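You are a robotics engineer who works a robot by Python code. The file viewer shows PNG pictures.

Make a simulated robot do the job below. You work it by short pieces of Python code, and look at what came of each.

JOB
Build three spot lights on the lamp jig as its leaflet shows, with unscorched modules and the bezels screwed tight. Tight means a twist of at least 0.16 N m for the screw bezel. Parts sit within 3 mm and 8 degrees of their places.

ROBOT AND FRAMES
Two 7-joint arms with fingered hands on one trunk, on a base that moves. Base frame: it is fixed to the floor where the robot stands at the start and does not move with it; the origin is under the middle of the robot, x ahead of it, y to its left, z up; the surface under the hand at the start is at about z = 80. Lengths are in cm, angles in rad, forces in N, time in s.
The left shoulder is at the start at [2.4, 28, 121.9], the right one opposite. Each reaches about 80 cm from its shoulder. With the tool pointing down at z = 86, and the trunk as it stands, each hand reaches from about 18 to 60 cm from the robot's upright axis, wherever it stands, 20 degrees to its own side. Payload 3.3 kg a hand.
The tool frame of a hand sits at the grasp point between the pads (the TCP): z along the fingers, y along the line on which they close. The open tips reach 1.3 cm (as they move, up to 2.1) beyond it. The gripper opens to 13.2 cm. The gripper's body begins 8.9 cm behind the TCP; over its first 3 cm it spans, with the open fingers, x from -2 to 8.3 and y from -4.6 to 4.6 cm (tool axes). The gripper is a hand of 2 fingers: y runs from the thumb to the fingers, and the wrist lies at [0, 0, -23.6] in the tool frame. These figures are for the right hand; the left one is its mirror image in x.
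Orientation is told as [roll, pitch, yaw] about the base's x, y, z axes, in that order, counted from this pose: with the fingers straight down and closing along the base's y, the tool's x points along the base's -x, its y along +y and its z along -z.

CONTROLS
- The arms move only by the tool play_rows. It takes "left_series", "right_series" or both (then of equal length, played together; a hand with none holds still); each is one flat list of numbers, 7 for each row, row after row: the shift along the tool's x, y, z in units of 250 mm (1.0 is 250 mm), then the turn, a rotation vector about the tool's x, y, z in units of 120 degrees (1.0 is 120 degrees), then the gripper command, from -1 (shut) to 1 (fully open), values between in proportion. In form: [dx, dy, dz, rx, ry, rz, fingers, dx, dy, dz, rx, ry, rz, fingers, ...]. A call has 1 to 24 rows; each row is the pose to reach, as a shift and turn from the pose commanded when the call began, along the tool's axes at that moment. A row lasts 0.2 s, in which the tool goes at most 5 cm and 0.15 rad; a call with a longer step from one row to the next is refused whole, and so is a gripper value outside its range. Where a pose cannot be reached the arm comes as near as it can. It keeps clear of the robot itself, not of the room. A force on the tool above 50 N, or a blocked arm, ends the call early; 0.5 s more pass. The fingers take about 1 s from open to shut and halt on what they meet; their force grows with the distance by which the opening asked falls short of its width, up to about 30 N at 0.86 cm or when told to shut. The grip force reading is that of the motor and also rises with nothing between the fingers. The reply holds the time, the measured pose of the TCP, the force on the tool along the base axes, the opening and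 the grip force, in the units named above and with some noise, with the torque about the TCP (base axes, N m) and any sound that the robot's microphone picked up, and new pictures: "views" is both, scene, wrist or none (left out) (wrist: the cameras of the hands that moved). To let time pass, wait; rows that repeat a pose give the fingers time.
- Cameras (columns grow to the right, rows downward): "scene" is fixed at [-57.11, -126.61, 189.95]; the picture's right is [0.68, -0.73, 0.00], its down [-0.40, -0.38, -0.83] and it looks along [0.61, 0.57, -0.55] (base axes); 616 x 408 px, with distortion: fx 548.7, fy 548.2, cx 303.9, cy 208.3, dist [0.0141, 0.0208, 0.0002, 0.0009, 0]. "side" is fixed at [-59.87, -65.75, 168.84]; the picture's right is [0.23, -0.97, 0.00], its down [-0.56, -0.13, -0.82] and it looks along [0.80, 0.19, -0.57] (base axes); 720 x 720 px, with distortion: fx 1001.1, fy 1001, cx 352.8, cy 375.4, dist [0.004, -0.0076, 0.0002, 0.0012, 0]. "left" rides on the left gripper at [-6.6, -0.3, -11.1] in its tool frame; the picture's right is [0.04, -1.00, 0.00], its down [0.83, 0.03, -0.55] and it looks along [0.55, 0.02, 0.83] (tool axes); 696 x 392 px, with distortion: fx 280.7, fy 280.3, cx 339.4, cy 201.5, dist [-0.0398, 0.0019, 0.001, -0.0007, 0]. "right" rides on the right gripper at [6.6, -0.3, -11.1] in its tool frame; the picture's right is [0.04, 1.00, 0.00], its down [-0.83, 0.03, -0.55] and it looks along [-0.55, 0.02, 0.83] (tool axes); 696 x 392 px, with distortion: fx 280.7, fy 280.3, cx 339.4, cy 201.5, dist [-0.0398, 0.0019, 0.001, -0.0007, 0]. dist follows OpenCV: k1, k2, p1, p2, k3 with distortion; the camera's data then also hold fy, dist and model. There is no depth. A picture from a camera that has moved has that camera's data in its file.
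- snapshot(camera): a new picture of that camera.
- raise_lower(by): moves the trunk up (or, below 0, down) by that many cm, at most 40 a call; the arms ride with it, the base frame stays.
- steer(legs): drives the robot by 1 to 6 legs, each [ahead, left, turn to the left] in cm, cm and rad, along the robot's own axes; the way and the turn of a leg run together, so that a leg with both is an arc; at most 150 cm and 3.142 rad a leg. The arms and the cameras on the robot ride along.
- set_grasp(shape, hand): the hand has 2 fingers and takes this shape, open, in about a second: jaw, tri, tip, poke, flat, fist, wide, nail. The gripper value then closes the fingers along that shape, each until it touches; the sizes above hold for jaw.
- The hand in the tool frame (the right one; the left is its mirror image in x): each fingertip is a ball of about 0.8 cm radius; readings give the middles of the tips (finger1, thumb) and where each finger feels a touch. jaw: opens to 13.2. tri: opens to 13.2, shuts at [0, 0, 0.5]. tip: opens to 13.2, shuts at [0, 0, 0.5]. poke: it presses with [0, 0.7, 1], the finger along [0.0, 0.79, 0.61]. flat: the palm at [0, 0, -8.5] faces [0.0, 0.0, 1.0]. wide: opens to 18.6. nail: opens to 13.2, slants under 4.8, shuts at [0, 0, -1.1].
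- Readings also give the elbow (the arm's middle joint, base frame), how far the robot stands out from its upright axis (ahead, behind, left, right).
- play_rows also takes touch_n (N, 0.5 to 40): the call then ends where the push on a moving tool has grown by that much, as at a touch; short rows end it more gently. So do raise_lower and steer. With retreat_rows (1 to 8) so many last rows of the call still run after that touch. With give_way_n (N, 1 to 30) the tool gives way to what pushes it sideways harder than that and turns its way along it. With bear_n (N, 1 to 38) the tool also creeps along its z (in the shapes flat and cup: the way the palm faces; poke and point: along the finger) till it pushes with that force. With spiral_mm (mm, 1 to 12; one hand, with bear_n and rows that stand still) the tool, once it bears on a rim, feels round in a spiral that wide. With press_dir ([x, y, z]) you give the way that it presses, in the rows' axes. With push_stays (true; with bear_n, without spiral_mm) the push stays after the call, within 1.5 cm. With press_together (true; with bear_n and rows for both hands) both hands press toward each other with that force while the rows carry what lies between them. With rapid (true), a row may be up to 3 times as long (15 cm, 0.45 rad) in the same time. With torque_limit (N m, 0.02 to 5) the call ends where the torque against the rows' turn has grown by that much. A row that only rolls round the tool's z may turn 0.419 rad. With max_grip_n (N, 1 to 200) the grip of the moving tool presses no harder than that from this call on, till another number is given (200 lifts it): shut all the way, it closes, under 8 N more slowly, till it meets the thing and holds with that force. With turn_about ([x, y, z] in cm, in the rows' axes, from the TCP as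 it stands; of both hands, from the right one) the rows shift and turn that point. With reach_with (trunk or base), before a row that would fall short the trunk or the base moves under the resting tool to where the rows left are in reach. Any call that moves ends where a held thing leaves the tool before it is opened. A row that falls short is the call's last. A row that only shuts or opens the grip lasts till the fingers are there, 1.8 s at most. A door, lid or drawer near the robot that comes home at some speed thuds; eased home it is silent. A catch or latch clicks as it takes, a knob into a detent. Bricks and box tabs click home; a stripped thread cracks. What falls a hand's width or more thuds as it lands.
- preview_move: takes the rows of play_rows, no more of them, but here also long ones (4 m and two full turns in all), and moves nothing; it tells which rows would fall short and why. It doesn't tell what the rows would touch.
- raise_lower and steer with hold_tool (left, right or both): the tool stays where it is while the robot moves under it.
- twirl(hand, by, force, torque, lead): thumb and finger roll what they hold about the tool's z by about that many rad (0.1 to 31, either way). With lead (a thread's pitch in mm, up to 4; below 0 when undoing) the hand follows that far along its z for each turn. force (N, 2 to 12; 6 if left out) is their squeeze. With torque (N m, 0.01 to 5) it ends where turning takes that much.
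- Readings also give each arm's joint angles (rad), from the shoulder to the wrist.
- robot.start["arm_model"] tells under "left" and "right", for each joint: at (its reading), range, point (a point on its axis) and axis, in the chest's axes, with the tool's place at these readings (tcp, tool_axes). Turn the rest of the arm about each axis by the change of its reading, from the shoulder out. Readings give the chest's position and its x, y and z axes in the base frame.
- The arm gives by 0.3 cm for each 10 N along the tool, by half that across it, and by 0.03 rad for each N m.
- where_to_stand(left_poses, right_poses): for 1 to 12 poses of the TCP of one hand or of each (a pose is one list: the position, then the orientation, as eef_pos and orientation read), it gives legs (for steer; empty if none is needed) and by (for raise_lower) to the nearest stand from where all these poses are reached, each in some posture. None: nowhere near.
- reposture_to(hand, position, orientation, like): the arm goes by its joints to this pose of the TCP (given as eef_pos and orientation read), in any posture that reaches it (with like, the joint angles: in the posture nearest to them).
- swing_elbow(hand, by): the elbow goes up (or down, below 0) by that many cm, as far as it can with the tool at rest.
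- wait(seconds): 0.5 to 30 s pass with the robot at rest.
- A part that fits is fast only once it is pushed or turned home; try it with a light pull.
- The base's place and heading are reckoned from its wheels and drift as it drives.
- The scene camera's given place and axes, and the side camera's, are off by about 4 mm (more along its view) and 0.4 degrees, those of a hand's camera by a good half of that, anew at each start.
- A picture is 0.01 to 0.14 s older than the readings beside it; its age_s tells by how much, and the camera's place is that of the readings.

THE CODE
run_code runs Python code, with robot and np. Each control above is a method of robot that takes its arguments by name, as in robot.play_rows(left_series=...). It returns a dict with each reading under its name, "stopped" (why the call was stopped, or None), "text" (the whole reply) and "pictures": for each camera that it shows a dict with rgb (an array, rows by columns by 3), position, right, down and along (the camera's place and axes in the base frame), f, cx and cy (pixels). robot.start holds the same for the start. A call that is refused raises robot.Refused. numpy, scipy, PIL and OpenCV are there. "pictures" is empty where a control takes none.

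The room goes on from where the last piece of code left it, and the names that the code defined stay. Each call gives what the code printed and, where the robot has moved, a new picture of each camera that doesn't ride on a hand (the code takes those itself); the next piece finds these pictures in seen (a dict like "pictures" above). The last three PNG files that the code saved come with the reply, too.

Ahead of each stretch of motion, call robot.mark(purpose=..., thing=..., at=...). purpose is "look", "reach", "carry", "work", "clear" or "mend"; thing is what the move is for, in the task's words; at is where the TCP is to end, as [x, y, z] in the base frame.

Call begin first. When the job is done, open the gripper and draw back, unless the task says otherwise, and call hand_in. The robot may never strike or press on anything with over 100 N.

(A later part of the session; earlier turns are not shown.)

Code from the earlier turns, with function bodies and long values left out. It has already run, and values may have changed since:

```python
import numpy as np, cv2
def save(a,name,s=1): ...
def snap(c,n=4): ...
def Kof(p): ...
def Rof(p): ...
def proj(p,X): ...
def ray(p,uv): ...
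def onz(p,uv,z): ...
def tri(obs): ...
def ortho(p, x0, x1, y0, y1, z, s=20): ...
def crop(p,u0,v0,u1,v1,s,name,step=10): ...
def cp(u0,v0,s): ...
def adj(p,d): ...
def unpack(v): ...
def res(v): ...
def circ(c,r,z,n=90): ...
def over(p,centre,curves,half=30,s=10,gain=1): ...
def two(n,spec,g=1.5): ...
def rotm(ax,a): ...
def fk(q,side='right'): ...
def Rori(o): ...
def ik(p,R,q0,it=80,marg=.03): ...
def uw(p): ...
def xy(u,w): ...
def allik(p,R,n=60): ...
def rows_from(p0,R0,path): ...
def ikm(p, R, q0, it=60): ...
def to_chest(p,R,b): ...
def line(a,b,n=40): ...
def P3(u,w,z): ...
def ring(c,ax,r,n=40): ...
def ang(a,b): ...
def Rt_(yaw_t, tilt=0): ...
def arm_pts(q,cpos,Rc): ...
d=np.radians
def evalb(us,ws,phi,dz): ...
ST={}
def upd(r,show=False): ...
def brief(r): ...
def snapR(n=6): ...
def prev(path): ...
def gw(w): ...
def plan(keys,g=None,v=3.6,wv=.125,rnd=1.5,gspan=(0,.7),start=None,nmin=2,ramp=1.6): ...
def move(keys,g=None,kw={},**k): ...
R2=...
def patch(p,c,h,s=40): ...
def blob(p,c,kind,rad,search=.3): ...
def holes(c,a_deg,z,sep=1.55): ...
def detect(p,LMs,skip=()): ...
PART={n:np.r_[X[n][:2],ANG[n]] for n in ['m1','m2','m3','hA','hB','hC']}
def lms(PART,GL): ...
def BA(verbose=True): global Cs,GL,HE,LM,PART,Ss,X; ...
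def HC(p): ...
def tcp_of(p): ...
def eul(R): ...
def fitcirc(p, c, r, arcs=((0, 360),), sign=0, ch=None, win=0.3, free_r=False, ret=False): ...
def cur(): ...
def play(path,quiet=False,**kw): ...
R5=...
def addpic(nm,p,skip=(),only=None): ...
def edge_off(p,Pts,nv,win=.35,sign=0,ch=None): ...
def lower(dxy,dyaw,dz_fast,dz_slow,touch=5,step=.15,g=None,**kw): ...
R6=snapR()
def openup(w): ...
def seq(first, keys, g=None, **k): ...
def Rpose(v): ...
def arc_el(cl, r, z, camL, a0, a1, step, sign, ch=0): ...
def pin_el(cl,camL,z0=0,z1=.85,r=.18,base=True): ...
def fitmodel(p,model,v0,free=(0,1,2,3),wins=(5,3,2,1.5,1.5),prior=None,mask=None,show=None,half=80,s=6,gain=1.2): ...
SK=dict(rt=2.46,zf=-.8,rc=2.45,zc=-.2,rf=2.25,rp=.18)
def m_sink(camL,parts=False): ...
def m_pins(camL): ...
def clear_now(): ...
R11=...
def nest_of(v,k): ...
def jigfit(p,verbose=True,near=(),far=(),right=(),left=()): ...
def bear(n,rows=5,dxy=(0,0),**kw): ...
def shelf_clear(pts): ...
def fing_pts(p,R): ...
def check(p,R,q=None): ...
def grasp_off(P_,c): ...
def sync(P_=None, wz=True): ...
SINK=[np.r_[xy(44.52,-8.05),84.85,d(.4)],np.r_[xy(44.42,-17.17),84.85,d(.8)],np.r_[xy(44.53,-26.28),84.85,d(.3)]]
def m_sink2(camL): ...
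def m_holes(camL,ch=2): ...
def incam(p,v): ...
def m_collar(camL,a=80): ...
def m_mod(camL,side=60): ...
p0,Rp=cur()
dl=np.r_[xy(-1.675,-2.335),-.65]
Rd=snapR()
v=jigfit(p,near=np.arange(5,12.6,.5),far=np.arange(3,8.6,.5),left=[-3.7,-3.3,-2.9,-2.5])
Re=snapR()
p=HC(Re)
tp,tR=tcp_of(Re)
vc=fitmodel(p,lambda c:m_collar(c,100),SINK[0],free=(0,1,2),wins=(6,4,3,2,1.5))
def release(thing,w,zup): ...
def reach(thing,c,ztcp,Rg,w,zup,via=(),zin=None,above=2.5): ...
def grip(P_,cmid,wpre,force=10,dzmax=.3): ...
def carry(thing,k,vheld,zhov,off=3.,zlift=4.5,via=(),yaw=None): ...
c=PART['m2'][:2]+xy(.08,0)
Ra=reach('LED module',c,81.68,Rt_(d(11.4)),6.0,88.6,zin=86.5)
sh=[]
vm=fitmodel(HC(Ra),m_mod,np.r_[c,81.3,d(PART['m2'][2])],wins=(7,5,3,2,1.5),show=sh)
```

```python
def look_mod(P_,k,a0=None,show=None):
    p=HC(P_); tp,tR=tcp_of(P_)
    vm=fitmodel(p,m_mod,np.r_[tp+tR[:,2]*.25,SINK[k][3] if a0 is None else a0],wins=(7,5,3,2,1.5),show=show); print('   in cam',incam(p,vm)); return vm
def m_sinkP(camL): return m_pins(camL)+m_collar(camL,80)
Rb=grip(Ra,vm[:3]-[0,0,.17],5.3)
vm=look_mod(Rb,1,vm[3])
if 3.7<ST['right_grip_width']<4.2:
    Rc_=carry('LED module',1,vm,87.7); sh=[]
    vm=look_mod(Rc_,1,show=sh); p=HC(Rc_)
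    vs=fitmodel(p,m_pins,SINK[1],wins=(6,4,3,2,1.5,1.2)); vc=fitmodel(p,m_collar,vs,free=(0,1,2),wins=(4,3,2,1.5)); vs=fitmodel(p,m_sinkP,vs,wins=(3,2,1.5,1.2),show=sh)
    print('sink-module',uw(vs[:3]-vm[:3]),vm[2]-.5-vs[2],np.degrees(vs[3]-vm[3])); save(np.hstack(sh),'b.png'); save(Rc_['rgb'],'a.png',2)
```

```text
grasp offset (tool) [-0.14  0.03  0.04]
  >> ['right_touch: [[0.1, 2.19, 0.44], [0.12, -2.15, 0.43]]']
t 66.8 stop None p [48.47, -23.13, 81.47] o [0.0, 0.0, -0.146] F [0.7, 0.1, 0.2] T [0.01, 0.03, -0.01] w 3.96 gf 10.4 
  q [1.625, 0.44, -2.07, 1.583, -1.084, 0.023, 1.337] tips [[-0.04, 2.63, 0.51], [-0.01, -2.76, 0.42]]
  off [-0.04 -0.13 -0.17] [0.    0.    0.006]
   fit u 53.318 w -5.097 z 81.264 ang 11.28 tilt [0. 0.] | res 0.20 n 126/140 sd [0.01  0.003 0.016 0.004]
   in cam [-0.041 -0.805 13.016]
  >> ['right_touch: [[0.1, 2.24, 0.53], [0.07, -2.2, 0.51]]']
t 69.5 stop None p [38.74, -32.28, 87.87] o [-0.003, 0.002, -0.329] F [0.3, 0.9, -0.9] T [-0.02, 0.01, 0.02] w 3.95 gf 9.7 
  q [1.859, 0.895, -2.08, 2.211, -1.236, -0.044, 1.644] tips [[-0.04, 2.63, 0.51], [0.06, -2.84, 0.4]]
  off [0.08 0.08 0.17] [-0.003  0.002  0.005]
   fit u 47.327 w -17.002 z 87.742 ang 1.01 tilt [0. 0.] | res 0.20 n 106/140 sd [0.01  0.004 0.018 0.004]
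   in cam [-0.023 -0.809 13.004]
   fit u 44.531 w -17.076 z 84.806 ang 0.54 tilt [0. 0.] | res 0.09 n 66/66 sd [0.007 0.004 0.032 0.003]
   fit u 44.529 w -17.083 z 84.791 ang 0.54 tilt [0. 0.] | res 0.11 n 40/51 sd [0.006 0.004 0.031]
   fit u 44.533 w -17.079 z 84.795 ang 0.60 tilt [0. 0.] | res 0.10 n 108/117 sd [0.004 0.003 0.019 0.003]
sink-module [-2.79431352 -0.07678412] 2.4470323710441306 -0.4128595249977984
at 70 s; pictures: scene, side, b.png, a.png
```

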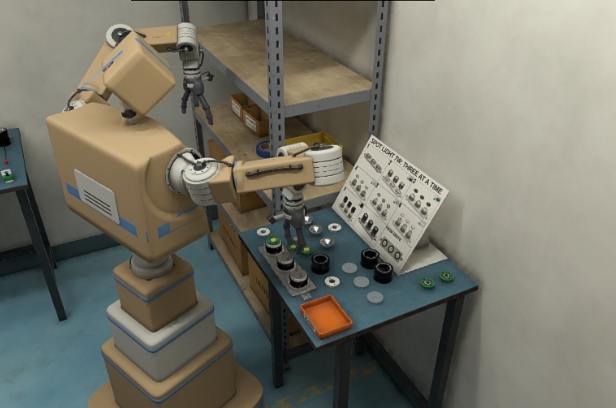

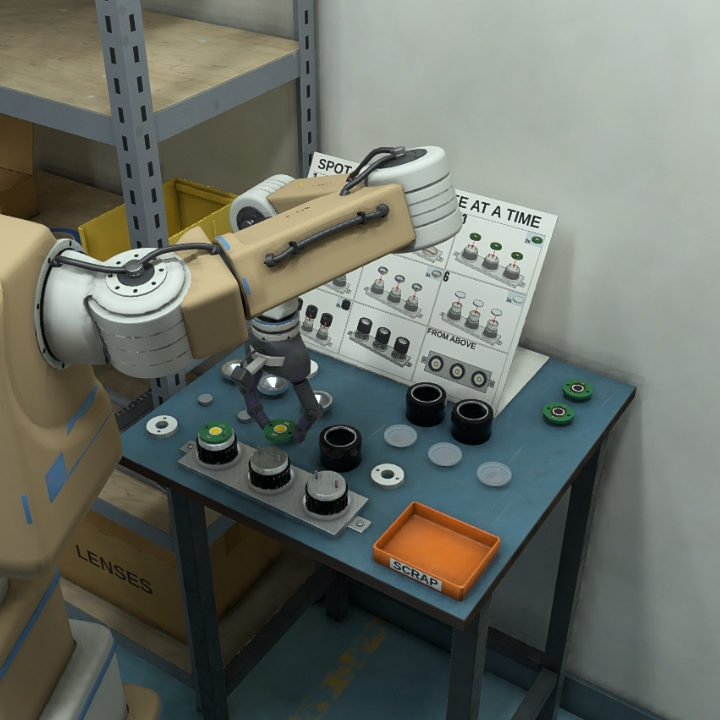

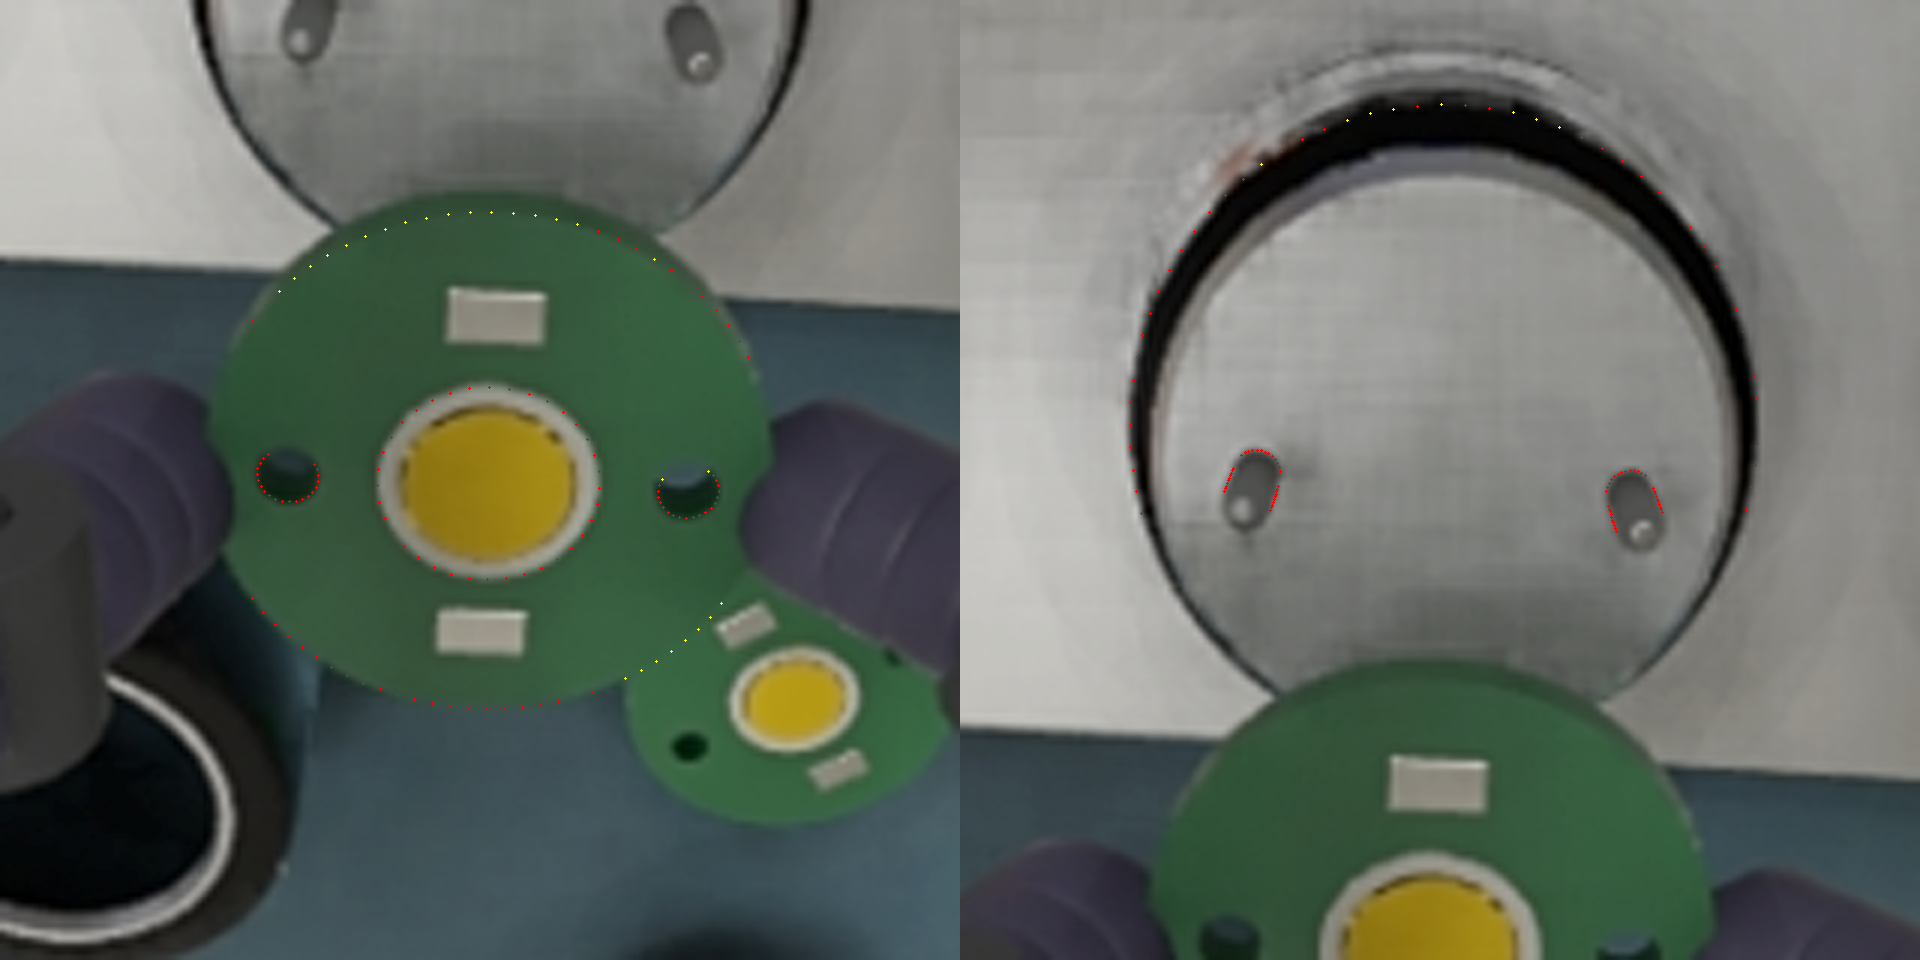

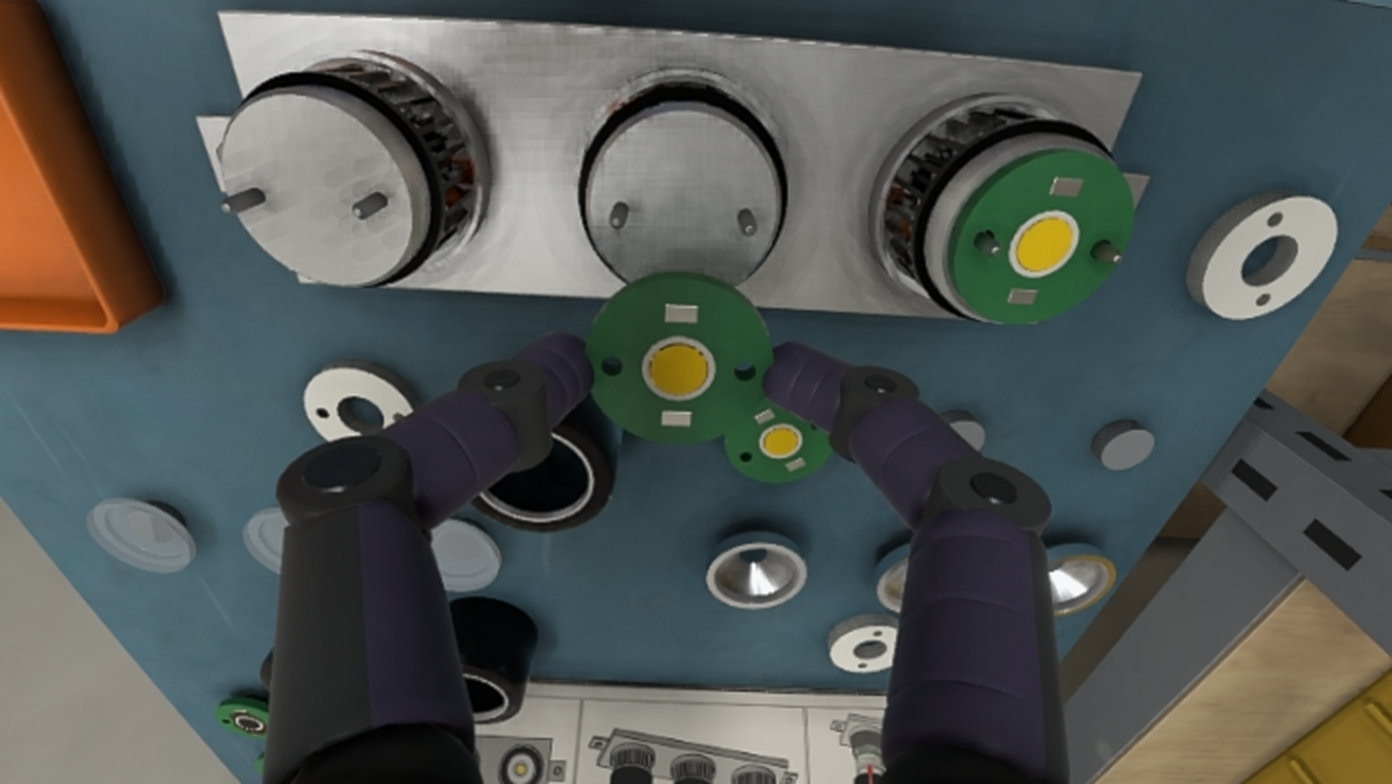

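```python
def over_pins(vm,vs,gap_now,gap):
    p0,Rp=cur(); dl=np.r_[(vs-vm)[:2],gap-gap_now]; R1_=rotm([0,0,1],vs[3]-vm[3])@Rp
    r=play(plan([(p0+dl*[.8,.8,.4],R1_),(p0+dl,R1_)],v=1.3,rnd=.3)); return snapR()
def seat_mod(k,vm,vs):
    SINK[k][3]=vs[3]
    Rd=over_pins(vm,vs,vm[2]-.5-vs[2],1.6); sh=[]; p=HC(Rd)
    vm=look_mod(Rd,k,show=sh)
    vc=fitmodel(p,lambda c:m_collar(c,95),vs,free=(0,1,2),wins=(6,4,3,2,1.5),prior={2:.1},show=sh)
    dl=vc[:3]-vm[:3]; gap=vm[2]-.5-vc[2]; print('sink-module',uw(dl),gap); save(np.hstack(sh),'a.png')
    assert np.linalg.norm(dl[:2])<.3
    r=lower(dl,0,.22,gap+.1,touch=3.5,step=.13)
    Re=snapR(); sh=[]; vm=look_mod(Re,k); vm6=fitmodel(HC(Re),m_mod,vm,free=range(6),show=sh,half=100,s=5)
    vc=fitmodel(HC(Re),lambda c:m_collar(c,100),vc,free=(0,1,2),wins=(6,4,3,2,1.5),prior={2:.1})
    print('sink-module',uw(vc[:3]-vm[:3]),vm[2]-.5-vc[2]); save(sh[0],'b.png')
    return vm[2]-.5-vc[2]
gap=seat_mod(1,vm,vs)
```

```text
>> ['right_touch: [[0.1, 2.22, 0.47], [0.05, -2.22, 0.42]]']
t 70.6 stop None p [36.2, -31.5, 87.19] o [-0.004, 0.001, -0.338] F [0.6, 0.0, -0.8] T [0.0, -0.04, -0.04] w 3.95 gf 9.9 
  q [1.826, 0.892, -2.082, 2.323, -1.234, -0.113, 1.763] tips [[-0.04, 2.63, 0.51], [0.06, -2.84, 0.4]]
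  off [ 0.19 -0.02  0.34] [-0.004  0.001  0.004]
   fit u 44.472 w -17.101 z 86.980 ang 0.79 tilt [0. 0.] | res 0.20 n 110/140 sd [0.011 0.005 0.018 0.004]
   in cam [-0.026 -0.808 12.995]
   fit u 44.357 w -17.107 z 84.776 ang 0.60 tilt [0. 0.] | res 0.10 n 41/43 sd [0.01  0.006 0.044]
sink-module [-0.11497705 -0.00618978] 1.703728892901367
  >> ['right_touch: [[0.11, 2.18, 0.48], [0.08, -2.19, 0.52]]', "stopped in row 14 (right hand): the force on the tool changed by as much as was asked; the commanded pose now lies on the row's line, as far along as the tool got"]
t 74.0 stop stopped in row 14 (right hand): the force on the tool changed by as much as was asked; the commanded pose now lies on the row's line, as far along as the tool got p [35.96, -31.45, 85.58] o [-0.004, 0.001, -0.338] F [0.8, 0.5, 3.1] T [0.02, 0.02, -0.03] w 3.9 gf 9.6 
  q [1.775, 0.89, -2.093, 2.295, -1.21, -0.161, 1.733] tips [[-0.04, 2.63, 0.51], [-0.03, -2.72, 0.41]]
  off [0. 0. 0.] [ 0. -0. -0.]
   fit u 44.454 w -17.186 z 85.405 ang 1.15 tilt [0. 0.] | res 0.21 n 96/140 sd [0.011 0.005 0.019 0.006]
   in cam [-5.000e-03 -8.180e-01  1.299e+01]
   fit u 44.485 w -17.184 z 85.340 ang 1.01 tilt [-0.2 -1.1] | res 0.20 n 97/140 sd [0.016 0.006 0.031 0.008 0.008 0.008]
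   fit u 44.504 w -17.189 z 84.764 ang 0.60 tilt [0. 0.] | res 0.08 n 40/41 sd [0.01  0.006 0.04 ]
sink-module [ 0.05009644 -0.00340712] 0.14108439992658361
at 74 s; pictures: scene, side, a.png, b.png
```

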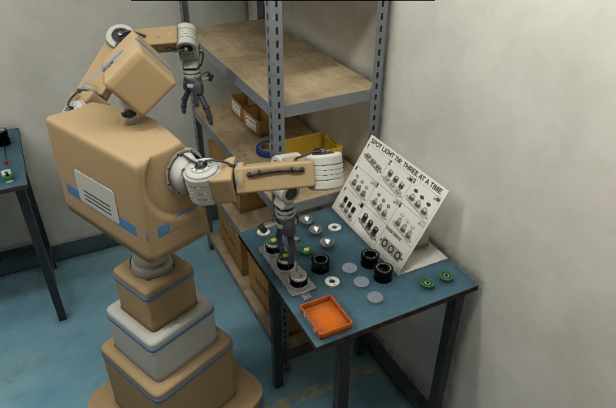

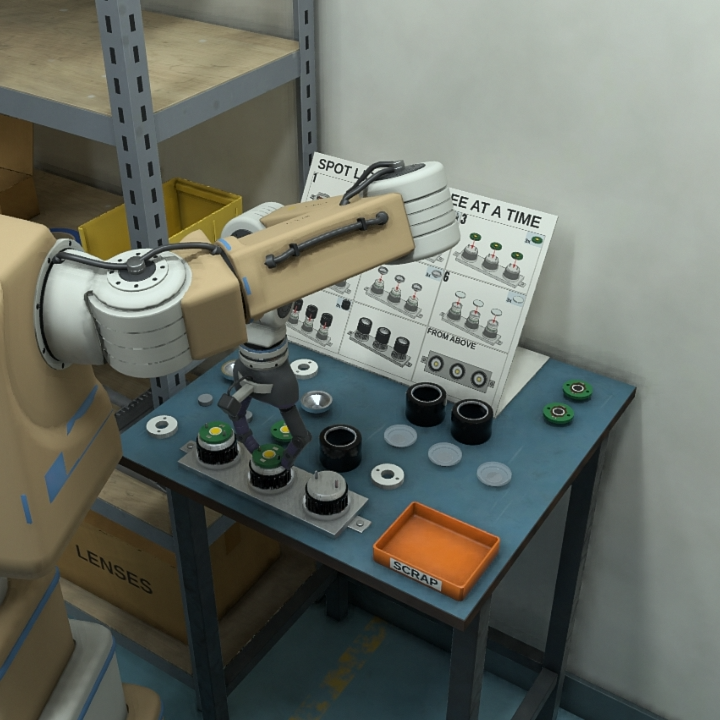

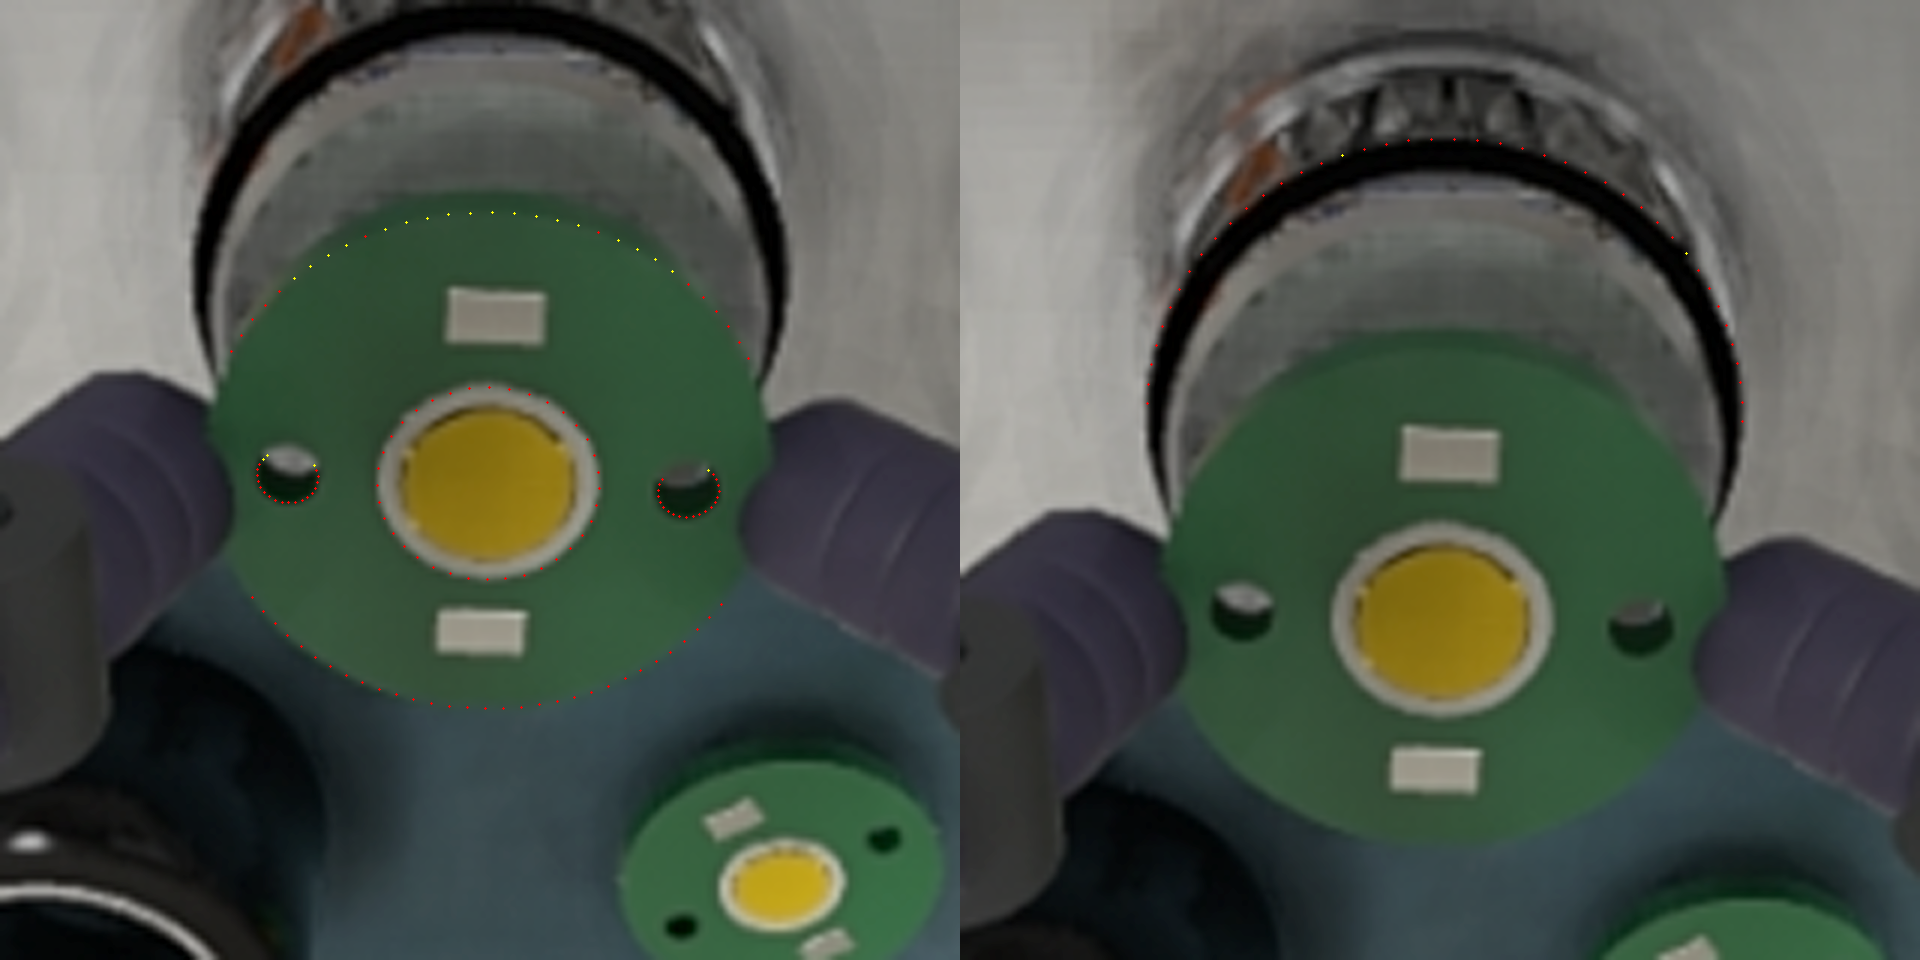

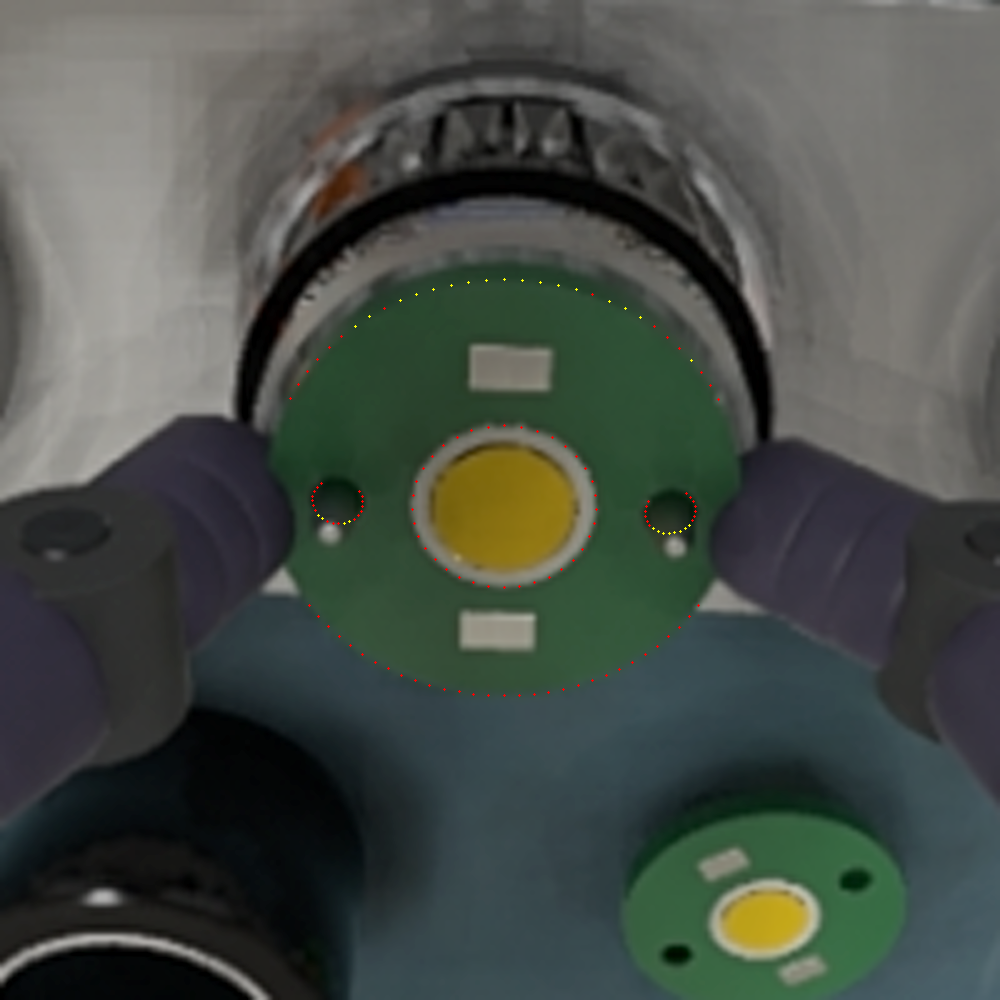

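```python
release('LED module',5.9,88.5)
c=PART['m3'][:2]+xy(.15,.05)
Ra=reach('LED module',c,81.7,Rt_(d(35.2)),6.0,88.6,zin=87); sh=[]
vm=fitmodel(HC(Ra),m_mod,np.r_[c,81.3,d(PART['m3'][2])],wins=(7,5,3,2,1.5))
Rb=grip(Ra,vm[:3]-[0,0,.17],5.3)
vm=look_mod(Rb,2,vm[3])
if 3.7<ST['right_grip_width']<4.2:
    Rc_=carry('LED module',2,vm,87.6,zlift=5.5); sh=[]
    vm=look_mod(Rc_,2,show=sh); p=HC(Rc_)
    vs=fitmodel(p,m_pins,SINK[2],wins=(6,4,3,2,1.5,1.2)); vc=fitmodel(p,m_collar,vs,free=(0,1,2),wins=(4,3,2,1.5)); vs=fitmodel(p,m_sinkP,vs,wins=(3,2,1.5,1.2),show=sh)
    print('sink-module',uw(vs[:3]-vm[:3]),vm[2]-.5-vs[2],np.degrees(vs[3]-vm[3])); save(np.hstack(sh),'b.png'); save(Rc_['rgb'],'a.png',2)
```

```text
>> ['right_mean force: [0.27, 0.25, 1.37]']
t 75.0 stop None p [35.98, -31.45, 85.53] o [-0.004, 0.003, -0.338] F [0.3, -0.4, 0.3] T [-0.01, -0.03, -0.01] w 5.92 gf 0.1 
  q [1.773, 0.888, -2.093, 2.293, -1.21, -0.161, 1.733] tips [[-0.02, 3.81, 0.59], [-0.05, -3.81, 0.48]]
  off [ 0.02  0.   -0.05] [ 0.     0.002 -0.   ]
t 77.2 stop None p [46.48, -30.47, 81.7] o [0.004, 0.005, 0.269] F [0.6, -0.4, 0.0] T [0.01, -0.04, 0.01] w 5.93 gf 0.1 
  q [1.656, 0.677, -2.105, 1.723, -1.075, -0.019, 0.806] tips [[-0.02, 3.81, 0.59], [-0.05, -3.81, 0.48]]
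  off [ 0.05 -0.09  0.  ] [0.004 0.005 0.005]
clear 16.9
   fit u 53.885 w -12.634 z 81.260 ang 35.78 tilt [0. 0.] | res 0.19 n 131/140 sd [0.009 0.004 0.015 0.004]
grasp offset (tool) [-0.04 -0.02  0.12]
  >> ['right_touch: [[0.13, 2.21, 0.53], [0.12, -2.18, 0.43]]']
t 78.8 stop None p [46.41, -30.41, 81.56] o [0.004, 0.005, 0.269] F [0.6, 0.3, -0.4] T [0.04, -0.01, 0.02] w 4.03 gf 10.5 
  q [1.655, 0.675, -2.105, 1.721, -1.073, -0.021, 0.806] tips [[0.04, 2.66, 0.48], [0.05, -2.81, 0.35]]
  off [-0.07 -0.02 -0.02] [0.004 0.005 0.005]
   fit u 53.927 w -12.604 z 81.461 ang 35.07 tilt [0. 0.] | res 0.20 n 130/140 sd [0.009 0.004 0.015 0.004]
   in cam [ 5.0000e-03 -8.1100e-01  1.3015e+01]
  >> ['right_touch: [[0.13, 2.14, 0.5], [0.09, -2.1, 0.46]]']
t 81.1 stop None p [35.72, -41.06, 87.59] o [0.006, 0.001, -0.342] F [-0.5, 0.5, 0.2] T [0.0, 0.0, 0.02] w 4.0 gf 9.7 
  q [1.911, 1.265, -2.114, 2.227, -1.319, -0.068, 1.316] tips [[0.04, 2.66, 0.48], [0.03, -2.69, 0.4]]
  off [ 0.1  -0.08 -0.01] [0.006 0.001 0.001]
   fit u 47.508 w -26.315 z 87.279 ang 0.50 tilt [0. 0.] | res 0.21 n 112/140 sd [0.01  0.004 0.017 0.004]
   in cam [ 1.0000e-03 -8.1000e-01  1.3018e+01]
   fit u 44.557 w -26.328 z 84.750 ang 0.46 tilt [0. 0.] | res 0.10 n 66/66 sd [0.007 0.004 0.031 0.003]
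   fit u 44.565 w -26.336 z 84.763 ang 0.46 tilt [0. 0.] | res 0.11 n 46/51 sd [0.004 0.004 0.029]
   fit u 44.562 w -26.331 z 84.742 ang 0.48 tilt [0. 0.] | res 0.10 n 112/117 sd [0.004 0.003 0.018 0.003]
sink-module [-2.94659108 -0.01564869] 2.0379177064408935 -0.017414078707153315
at 81 s; pictures: scene, side, b.png, a.png
```

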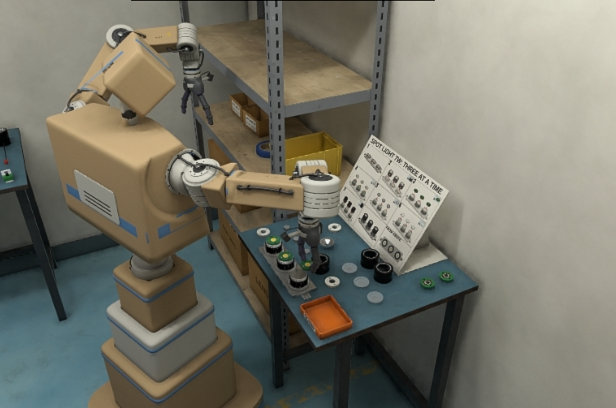

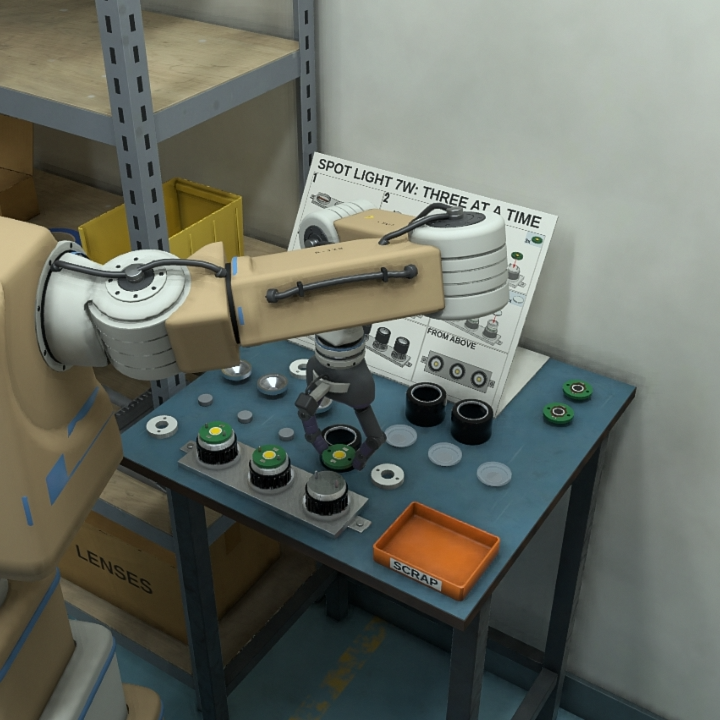

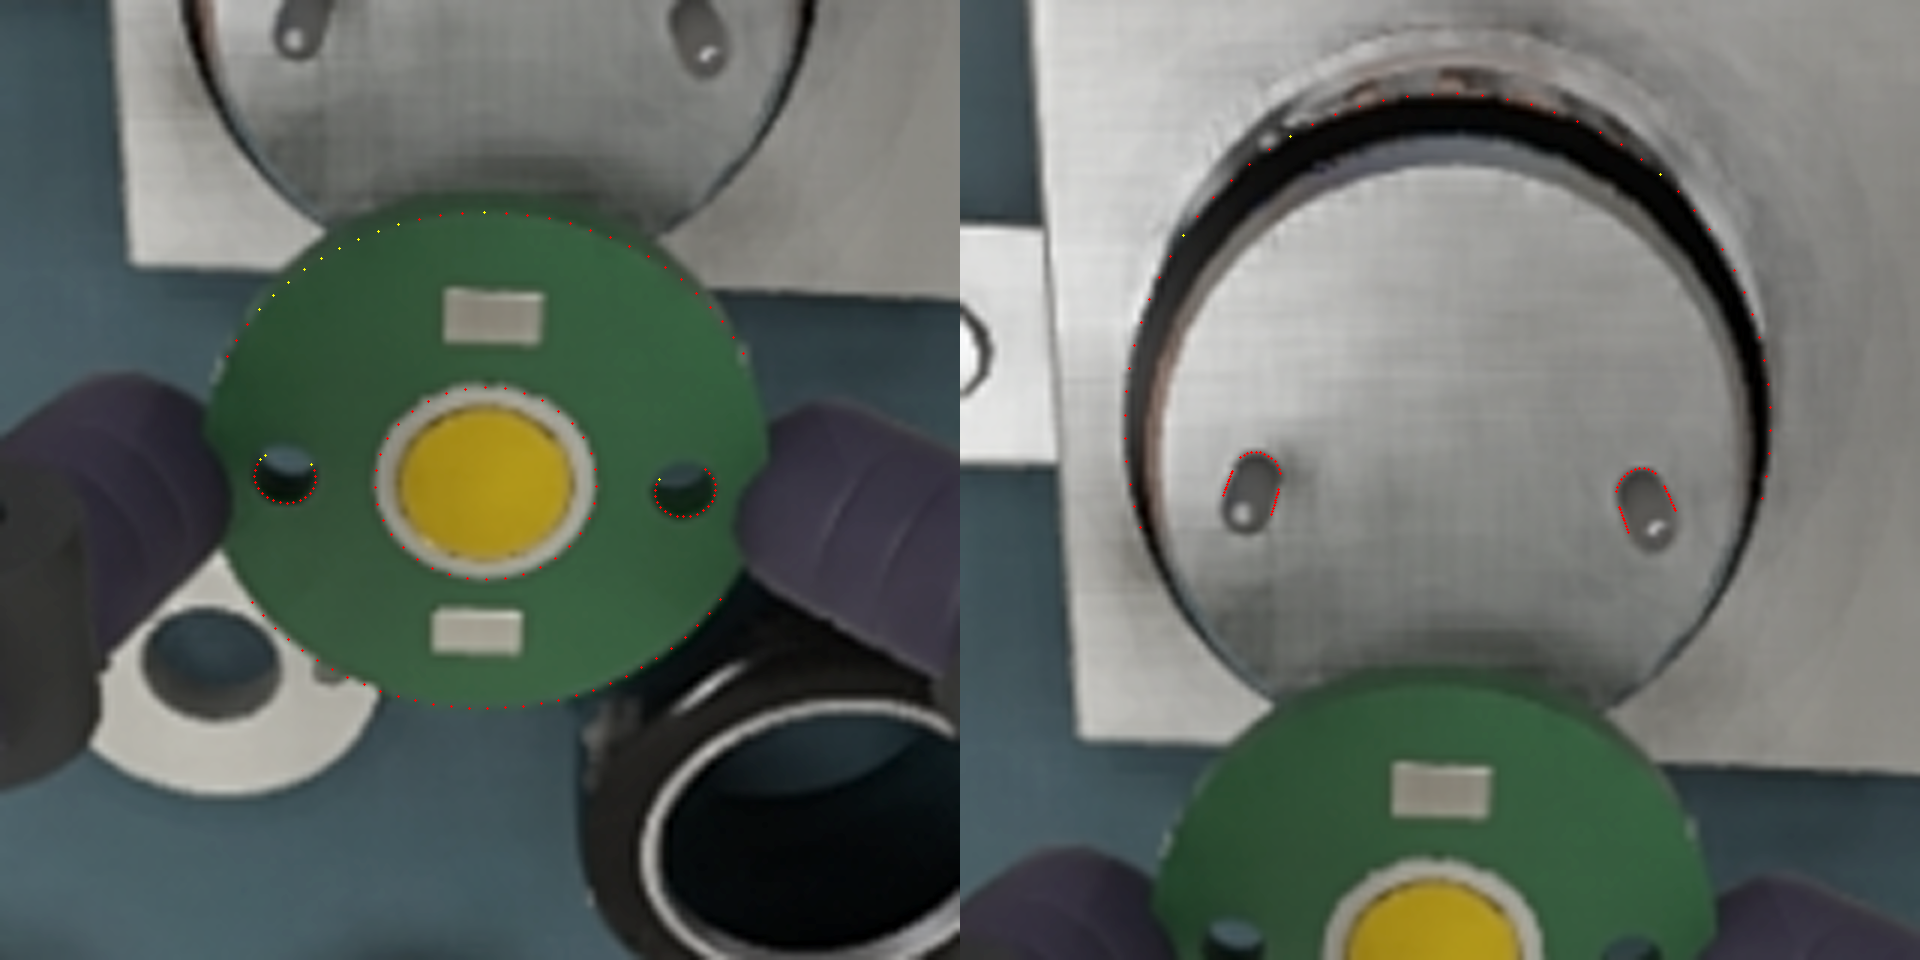

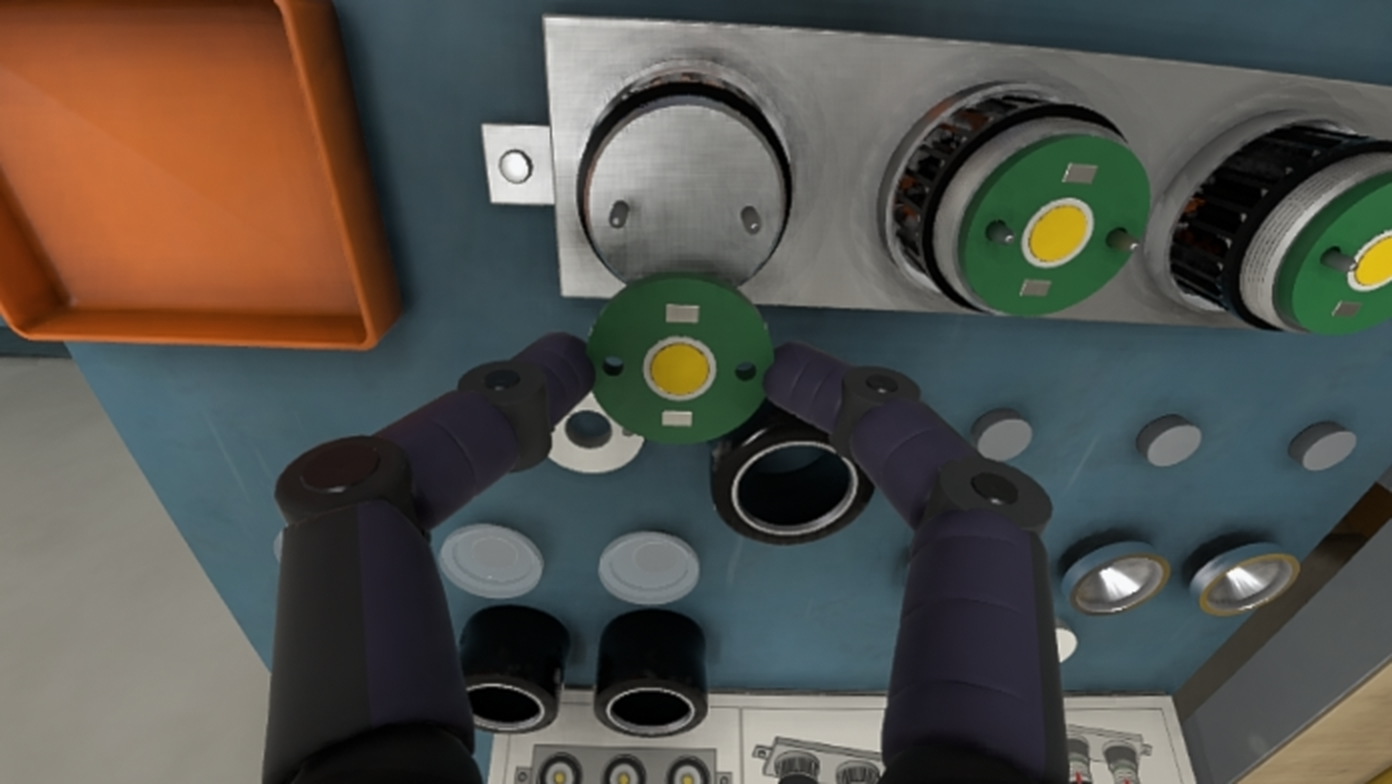

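```python
Rprev=Rc_
gap=seat_mod(2,vm,vs)
# size of the holders, from earlier close pictures
HD=dict(r=2.25,ri=.88,rh=.235)
def m_hold(camL,side=60,far=True):
    E=arc_el((0,0),HD['r'],0,camL,180-side,180+side,4,-1)
    if far: E+=arc_el((0,0),HD['r'],0,camL,-side,side,4,-1)
    for s in (1,-1): E+=arc_el((0,1.55*s),HD['rh'],0,camL,-150,150,15,1,0)
    return E+arc_el((0,0),HD['ri'],0,camL,0,350,10,1)
def m_hh(camL):
    E=[]
    for s in (1,-1): E+=arc_el((0,1.55*s),HD['rh'],0,camL,0,345,15,1,0)
    return E
for P_,n in [(R11,'hB'),(R5,'hC'),(R6,'hC'),(R2,'hA')]:
    p=HC(P_); v=fitmodel(p,m_hh,np.r_[PART[n][:2]+xy(.1,0),80.8,d(PART[n][2])],wins=(5,3,2,1.5,1.2),prior={2:.15})
    for r_,z_,arcs,sg in [(2.25,0,((0,360),),-1),(.88,0,((0,360),),1),(2.25,-.8,((140,220),),-1)]:
        c_,rr_,e_=fitcirc(p,v[:3]+[0,0,z_],r_,arcs,sign=sg,free_r=z_==0,win=.25); print('        ',z_,uw(c_-v[:3]).round(3),round(rr_,3),round(e_,3))
```

```text
>> ['right_touch: [[0.09, 2.19, 0.6], [0.12, -2.21, 0.35]]']
t 82.1 stop None p [32.97, -40.08, 87.09] o [0.003, 0.003, -0.341] F [0.6, -1.0, 0.3] T [-0.04, -0.01, 0.0] w 4.0 gf 9.6 
  q [1.892, 1.3, -2.115, 2.353, -1.328, -0.122, 1.405] tips [[0.04, 2.66, 0.48], [0.03, -2.69, 0.4]]
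  off [ 0.12 -0.1  -0.07] [0.003 0.003 0.002]
   fit u 44.660 w -26.405 z 86.796 ang 0.40 tilt [0. 0.] | res 0.20 n 112/140 sd [0.01  0.004 0.017 0.005]
   in cam [-4.0000e-03 -8.1300e-01  1.3019e+01]
   fit u 44.521 w -26.342 z 84.617 ang 0.48 tilt [0. 0.] | res 0.10 n 41/43 sd [0.01  0.006 0.044]
sink-module [-0.13860241  0.06375041] 1.679891396818249
  >> ['right_touch: [[0.07, 2.22, 0.51], [0.07, -2.25, 0.49]]', "stopped in row 15 (right hand): the force on the tool changed by as much as was asked; the commanded pose now lies on the row's line, as far along as the tool got"]
t 85.6 stop stopped in row 15 (right hand): the force on the tool changed by as much as was asked; the commanded pose now lies on the row's line, as far along as the tool got p [32.81, -39.86, 85.66] o [0.007, 0.003, -0.341] F [0.3, 0.2, 2.1] T [-0.01, 0.01, 0.0] w 3.97 gf 9.5 
  q [1.829, 1.29, -2.119, 2.33, -1.285, -0.171, 1.388] tips [[0.04, 2.66, 0.48], [0.03, -2.69, 0.4]]
  off [0. 0. 0.] [ 0. -0. -0.]
   fit u 44.377 w -26.135 z 85.363 ang 1.18 tilt [0. 0.] | res 0.20 n 109/140 sd [0.01  0.004 0.017 0.005]
   in cam [ 1.2000e-02 -8.2400e-01  1.3012e+01]
   fit u 44.390 w -26.136 z 85.331 ang 1.38 tilt [ 0.3 -0.6] | res 0.19 n 108/140 sd [0.014 0.005 0.028 0.007 0.006 0.007]
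   fit u 44.435 w -26.152 z 84.676 ang 0.48 tilt [0. 0.] | res 0.13 n 40/41 sd [0.011 0.006 0.042]
sink-module [ 0.05775037 -0.01684987] 0.18730257701305675
   fit u 68.634 w -5.165 z 80.866 ang 88.77 tilt [0. 0.] | res 0.29 n 41/48 sd [0.016 0.014 0.029 0.003]
         0 [0.004 0.005] 2.187 0.0
         0 [0.005 0.004] 0.928 0.0
         -0.8 [ 0.08  -0.035] 2.25 0.01
   fit u 54.248 w -29.468 z 80.704 ang -0.70 tilt [0. 0.] | res 0.09 n 48/48 sd [0.062 0.038 0.069 0.006]
         0 [-0.004  0.007] 2.198 0.01
         0 [-0.009  0.006] 0.919 0.01
         -0.8 [0.222 0.191] 2.25 0.046
   fit u 54.219 w -29.510 z 80.792 ang -0.63 tilt [0. 0.] | res 0.05 n 48/48 sd [0.058 0.034 0.057 0.005]
         0 [-0.001 -0.005] 2.205 0.01
         0 [ 0.005 -0.003] 0.926 0.01
         -0.8 [ 0.23  -0.122] 2.25 0.027
   fit u 45.390 w 3.301 z 80.835 ang -63.20 tilt [0. 0.] | res 0.10 n 48/48 sd [0.012 0.074 0.083 0.005]
         0 [0.004 0.004] 2.203 0.001
         0 [0.003 0.006] 0.926 0.001
         -0.8 [-0.04   0.058] 2.25 0.01
at 86 s; pictures: scene, side, a.png, b.png
```

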